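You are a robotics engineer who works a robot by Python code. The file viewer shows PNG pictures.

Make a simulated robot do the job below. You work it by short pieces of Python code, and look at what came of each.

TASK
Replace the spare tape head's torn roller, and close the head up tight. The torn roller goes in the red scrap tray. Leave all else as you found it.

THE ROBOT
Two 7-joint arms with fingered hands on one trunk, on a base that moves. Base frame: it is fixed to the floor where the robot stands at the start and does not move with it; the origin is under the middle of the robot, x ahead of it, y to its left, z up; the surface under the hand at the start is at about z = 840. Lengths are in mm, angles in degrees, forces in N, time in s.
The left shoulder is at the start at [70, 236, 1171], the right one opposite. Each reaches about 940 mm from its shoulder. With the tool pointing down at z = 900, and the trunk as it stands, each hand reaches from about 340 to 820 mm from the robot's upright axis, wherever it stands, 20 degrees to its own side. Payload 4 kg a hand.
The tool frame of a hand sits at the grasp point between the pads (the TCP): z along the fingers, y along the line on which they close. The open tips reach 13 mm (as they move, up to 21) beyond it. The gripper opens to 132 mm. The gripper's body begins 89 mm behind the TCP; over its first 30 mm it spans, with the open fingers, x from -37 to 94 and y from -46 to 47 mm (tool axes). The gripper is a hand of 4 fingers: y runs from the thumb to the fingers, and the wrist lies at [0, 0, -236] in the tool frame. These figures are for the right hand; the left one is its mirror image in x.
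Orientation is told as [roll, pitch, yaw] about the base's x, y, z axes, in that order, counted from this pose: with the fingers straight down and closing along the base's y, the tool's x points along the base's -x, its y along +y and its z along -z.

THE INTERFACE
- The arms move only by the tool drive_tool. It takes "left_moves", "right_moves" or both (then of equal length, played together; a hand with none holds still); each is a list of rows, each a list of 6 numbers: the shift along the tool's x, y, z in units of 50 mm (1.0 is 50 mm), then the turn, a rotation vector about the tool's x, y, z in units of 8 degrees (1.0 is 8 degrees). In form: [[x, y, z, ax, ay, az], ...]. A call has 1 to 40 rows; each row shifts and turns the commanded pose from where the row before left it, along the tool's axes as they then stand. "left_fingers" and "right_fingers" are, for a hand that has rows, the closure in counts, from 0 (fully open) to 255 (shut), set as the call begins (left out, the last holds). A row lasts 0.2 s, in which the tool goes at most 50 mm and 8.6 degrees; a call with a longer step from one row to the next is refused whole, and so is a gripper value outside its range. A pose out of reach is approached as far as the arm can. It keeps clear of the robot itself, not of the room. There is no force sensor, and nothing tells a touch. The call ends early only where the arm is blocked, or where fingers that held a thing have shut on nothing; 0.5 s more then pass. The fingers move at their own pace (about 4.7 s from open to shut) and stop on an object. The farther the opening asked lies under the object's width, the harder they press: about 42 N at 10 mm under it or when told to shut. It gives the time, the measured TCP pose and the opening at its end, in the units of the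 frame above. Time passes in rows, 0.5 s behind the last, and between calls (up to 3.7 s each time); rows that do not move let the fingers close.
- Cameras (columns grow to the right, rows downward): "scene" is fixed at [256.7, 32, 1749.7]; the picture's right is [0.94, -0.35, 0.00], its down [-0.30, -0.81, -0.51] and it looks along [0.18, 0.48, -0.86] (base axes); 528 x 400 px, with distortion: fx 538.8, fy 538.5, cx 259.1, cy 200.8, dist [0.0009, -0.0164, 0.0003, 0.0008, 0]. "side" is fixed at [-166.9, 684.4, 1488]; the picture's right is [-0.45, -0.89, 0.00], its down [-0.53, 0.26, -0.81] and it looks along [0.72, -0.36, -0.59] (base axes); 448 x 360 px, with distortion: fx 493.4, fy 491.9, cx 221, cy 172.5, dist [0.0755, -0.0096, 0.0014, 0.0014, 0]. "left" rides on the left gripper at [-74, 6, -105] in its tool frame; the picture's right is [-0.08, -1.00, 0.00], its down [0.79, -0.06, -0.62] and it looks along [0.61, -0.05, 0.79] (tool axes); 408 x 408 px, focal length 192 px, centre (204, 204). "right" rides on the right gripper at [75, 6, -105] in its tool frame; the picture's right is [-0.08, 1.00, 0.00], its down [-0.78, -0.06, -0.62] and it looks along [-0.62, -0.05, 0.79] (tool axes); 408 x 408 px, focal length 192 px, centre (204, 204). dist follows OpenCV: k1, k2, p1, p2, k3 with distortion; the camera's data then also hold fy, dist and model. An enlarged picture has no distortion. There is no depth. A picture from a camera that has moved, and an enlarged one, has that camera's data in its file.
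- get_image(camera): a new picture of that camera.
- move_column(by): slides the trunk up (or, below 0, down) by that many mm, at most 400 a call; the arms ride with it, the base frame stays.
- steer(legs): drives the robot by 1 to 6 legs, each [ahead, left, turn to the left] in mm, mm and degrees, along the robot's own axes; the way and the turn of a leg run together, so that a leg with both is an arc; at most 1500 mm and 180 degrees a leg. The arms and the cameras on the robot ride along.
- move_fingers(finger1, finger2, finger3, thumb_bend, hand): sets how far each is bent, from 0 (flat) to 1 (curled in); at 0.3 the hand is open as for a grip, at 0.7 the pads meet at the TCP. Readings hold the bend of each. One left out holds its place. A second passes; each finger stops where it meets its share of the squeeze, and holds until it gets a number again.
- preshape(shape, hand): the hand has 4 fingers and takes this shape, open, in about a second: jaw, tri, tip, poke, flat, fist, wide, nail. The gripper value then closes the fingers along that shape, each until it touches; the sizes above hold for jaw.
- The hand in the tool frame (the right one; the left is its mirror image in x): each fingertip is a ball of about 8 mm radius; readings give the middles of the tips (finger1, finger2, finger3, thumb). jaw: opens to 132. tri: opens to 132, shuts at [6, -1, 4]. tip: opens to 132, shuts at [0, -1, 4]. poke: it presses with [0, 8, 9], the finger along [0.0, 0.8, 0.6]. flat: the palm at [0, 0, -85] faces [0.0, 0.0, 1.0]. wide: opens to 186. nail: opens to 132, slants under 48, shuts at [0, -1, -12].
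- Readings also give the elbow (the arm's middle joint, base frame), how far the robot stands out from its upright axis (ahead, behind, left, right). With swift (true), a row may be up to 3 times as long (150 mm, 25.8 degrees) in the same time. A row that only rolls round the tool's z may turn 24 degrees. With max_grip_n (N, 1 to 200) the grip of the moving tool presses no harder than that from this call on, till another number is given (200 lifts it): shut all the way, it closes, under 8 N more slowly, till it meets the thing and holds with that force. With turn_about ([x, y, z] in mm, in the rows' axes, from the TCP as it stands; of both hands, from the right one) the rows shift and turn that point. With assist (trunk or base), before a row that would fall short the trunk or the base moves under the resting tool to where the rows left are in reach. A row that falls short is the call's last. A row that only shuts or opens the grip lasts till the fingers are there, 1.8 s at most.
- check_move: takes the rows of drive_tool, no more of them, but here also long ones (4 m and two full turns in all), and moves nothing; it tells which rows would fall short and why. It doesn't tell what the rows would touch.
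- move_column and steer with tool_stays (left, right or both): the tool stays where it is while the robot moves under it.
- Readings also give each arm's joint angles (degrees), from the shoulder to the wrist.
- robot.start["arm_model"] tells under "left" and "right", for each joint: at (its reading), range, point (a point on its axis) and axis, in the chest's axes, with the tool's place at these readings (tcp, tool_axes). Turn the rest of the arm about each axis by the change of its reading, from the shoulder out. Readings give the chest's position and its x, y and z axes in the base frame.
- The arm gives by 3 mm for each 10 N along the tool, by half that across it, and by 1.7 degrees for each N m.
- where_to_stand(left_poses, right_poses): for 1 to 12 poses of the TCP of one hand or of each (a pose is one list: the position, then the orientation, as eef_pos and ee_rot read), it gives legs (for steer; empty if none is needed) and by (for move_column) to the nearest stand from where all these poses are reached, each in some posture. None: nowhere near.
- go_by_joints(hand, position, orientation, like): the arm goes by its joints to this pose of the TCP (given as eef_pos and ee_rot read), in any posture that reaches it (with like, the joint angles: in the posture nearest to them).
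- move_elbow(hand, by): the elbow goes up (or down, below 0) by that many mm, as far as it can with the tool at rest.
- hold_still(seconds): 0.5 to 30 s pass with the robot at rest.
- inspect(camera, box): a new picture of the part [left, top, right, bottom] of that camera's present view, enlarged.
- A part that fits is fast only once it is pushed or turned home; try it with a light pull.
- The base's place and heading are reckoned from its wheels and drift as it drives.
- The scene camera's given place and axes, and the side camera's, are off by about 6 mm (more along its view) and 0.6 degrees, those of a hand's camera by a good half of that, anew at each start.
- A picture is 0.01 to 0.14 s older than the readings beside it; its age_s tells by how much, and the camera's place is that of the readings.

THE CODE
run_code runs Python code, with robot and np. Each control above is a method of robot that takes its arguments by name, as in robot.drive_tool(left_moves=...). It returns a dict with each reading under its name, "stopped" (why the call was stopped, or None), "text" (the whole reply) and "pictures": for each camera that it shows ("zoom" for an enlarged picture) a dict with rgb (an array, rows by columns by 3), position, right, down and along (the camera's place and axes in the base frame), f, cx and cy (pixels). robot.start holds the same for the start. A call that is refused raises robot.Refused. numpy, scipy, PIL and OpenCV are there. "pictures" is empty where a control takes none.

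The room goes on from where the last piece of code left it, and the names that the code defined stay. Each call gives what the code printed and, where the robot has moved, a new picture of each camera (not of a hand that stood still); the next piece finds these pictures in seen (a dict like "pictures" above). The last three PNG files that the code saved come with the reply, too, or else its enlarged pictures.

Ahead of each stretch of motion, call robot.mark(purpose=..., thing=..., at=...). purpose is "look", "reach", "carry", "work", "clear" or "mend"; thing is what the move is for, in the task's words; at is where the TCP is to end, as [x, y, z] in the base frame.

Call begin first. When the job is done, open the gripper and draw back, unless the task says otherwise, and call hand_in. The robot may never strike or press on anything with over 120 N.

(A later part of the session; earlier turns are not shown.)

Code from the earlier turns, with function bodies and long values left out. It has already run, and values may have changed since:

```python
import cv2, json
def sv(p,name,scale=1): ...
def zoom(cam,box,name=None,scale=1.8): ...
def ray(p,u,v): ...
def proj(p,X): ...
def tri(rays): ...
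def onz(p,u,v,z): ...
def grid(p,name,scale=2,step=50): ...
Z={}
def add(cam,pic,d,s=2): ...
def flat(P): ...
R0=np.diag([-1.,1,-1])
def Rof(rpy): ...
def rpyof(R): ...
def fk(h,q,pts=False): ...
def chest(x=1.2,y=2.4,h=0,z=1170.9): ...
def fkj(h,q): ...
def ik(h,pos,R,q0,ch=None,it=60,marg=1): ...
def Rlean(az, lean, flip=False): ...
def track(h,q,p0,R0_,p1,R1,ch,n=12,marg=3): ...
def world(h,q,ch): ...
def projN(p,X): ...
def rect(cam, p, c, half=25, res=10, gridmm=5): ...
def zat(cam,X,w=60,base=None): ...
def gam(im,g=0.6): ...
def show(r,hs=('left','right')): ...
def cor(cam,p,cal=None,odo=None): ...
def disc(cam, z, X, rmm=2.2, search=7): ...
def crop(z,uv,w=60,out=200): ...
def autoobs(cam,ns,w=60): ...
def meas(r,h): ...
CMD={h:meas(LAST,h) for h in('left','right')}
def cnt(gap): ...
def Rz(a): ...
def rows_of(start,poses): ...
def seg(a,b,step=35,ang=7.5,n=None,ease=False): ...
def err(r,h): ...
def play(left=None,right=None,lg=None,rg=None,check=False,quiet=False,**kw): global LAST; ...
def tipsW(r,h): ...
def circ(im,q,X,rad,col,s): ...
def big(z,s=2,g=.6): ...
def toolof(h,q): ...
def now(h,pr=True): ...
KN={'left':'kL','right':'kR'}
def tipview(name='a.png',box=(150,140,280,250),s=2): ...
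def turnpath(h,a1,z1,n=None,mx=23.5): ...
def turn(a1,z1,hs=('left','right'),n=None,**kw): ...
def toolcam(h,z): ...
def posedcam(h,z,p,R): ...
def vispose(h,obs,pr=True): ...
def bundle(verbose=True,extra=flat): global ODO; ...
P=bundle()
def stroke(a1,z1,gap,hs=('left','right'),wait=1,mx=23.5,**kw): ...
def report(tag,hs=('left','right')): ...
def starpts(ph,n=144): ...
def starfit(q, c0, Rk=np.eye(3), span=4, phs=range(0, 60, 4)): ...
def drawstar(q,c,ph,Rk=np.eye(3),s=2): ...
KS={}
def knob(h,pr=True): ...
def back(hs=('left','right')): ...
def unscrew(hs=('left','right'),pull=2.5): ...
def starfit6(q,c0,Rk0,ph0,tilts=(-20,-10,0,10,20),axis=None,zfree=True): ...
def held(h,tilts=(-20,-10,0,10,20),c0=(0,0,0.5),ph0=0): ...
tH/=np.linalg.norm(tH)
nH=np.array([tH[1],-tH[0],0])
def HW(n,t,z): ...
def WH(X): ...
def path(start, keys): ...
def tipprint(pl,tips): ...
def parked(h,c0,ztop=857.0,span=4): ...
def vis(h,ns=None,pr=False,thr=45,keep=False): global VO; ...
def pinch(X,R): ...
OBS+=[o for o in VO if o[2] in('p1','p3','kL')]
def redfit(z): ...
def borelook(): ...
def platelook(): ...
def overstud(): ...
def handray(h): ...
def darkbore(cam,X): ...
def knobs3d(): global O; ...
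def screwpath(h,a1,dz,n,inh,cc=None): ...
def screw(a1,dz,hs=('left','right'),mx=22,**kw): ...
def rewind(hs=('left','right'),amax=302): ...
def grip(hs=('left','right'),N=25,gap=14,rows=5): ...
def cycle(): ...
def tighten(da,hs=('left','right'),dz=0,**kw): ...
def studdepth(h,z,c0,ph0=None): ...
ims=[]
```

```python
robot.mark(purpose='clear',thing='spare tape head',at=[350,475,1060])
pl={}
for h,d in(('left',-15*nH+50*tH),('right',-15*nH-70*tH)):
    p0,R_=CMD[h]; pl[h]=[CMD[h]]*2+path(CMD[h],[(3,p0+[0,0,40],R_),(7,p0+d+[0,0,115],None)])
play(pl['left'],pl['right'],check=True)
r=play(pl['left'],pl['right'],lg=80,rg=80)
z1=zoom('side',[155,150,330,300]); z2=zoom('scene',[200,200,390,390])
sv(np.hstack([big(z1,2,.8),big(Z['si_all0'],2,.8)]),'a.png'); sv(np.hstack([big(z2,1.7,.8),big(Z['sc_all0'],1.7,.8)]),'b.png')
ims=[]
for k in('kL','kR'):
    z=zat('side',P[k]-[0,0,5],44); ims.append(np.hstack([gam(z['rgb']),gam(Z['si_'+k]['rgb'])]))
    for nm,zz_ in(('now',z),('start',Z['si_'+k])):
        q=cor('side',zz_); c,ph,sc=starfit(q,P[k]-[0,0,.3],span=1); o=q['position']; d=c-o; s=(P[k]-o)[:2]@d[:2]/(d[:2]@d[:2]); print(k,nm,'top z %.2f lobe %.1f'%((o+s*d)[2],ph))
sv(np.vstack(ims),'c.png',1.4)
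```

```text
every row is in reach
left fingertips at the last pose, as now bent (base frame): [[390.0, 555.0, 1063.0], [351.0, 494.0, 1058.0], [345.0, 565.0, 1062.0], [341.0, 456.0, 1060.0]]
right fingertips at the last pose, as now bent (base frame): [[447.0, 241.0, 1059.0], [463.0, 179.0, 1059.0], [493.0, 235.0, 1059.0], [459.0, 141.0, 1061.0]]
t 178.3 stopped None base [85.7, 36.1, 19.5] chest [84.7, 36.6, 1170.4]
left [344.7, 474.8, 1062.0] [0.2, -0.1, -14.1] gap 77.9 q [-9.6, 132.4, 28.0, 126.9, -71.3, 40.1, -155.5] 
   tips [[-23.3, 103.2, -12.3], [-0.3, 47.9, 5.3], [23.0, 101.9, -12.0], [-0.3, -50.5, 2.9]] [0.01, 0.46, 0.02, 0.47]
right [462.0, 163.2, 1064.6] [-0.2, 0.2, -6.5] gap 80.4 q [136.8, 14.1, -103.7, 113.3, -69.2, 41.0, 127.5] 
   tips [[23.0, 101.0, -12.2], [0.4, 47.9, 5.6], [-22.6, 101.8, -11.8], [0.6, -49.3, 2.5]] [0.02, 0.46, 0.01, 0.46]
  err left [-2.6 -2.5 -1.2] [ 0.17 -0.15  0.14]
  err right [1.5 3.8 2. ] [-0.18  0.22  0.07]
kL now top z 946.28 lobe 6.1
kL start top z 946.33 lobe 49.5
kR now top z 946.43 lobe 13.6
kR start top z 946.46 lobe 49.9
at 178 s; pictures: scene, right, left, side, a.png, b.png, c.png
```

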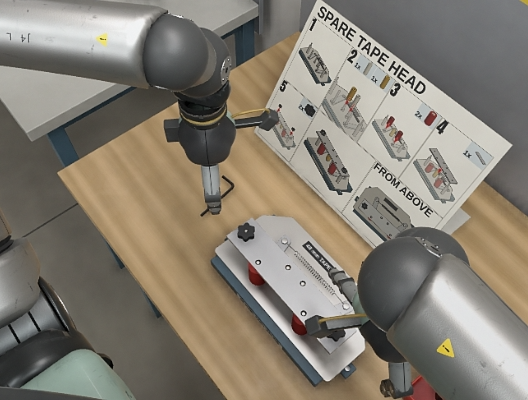

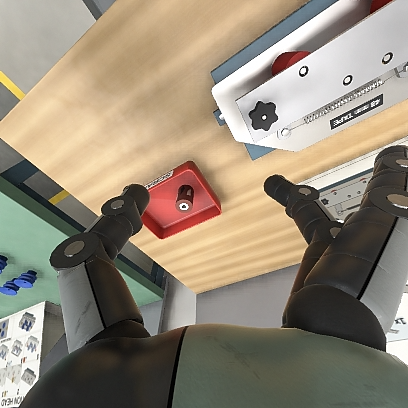

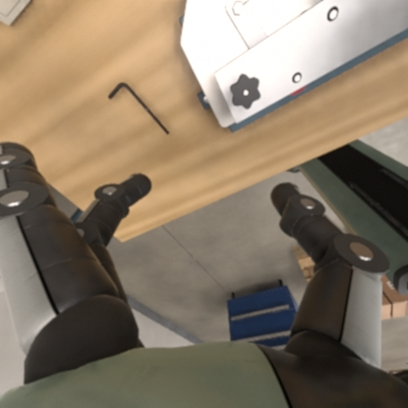

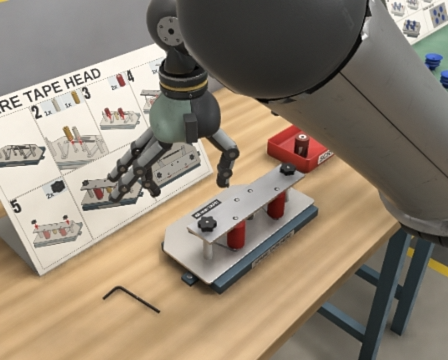

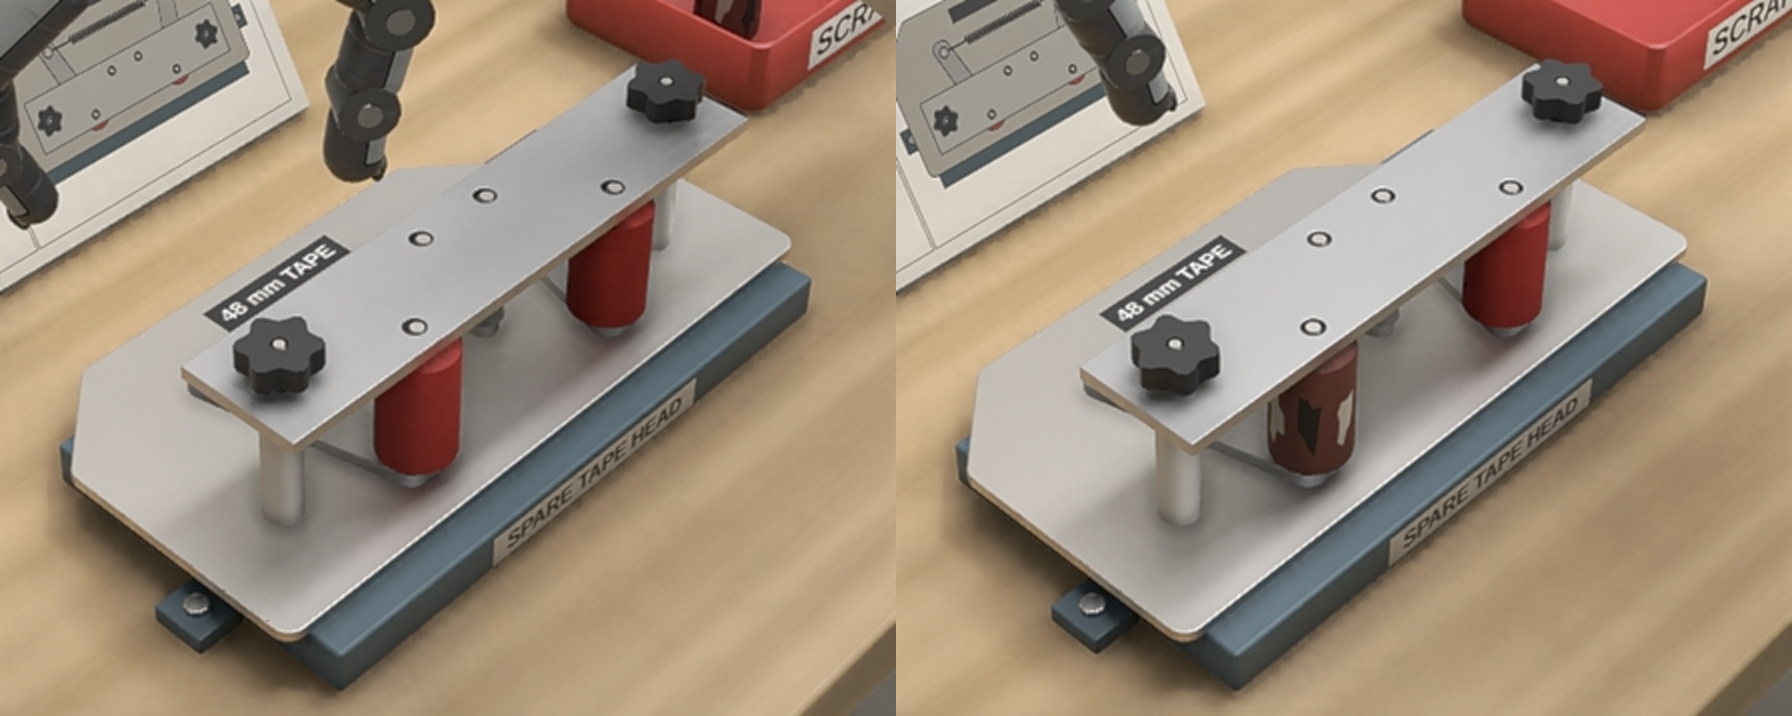

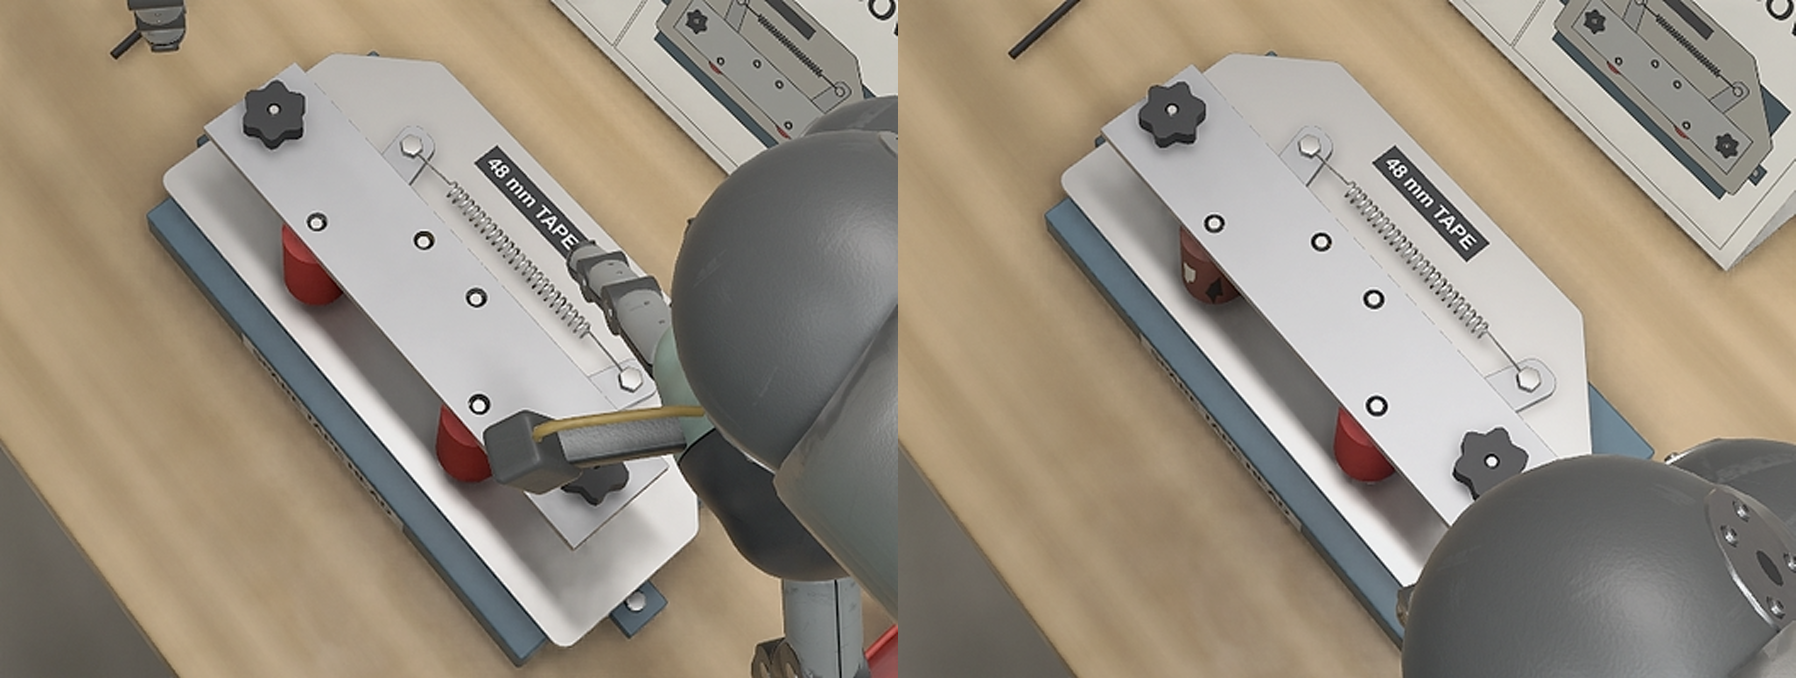

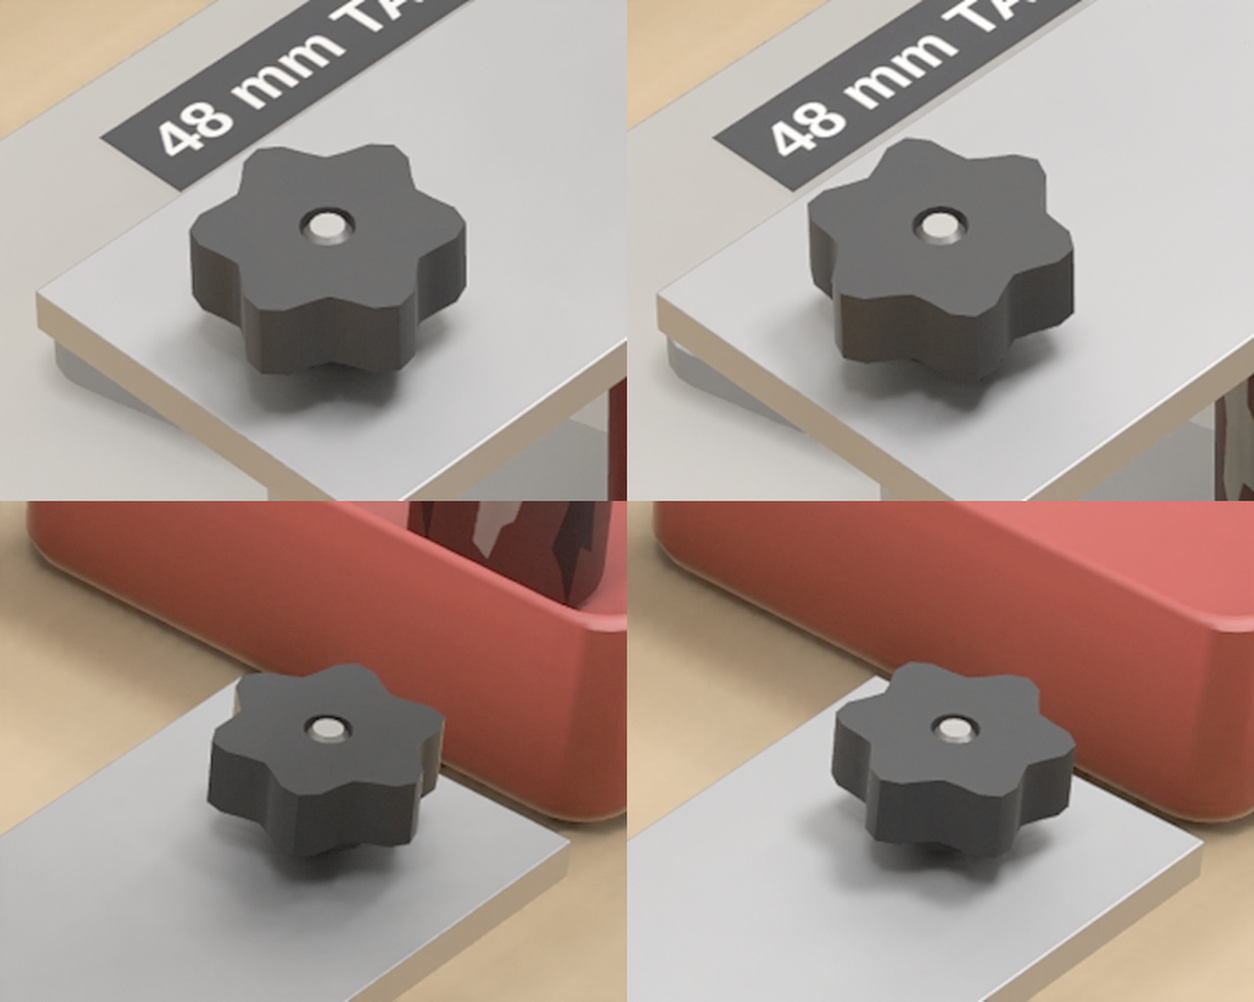

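Request:
hand_in()

```text
Handed in.
```

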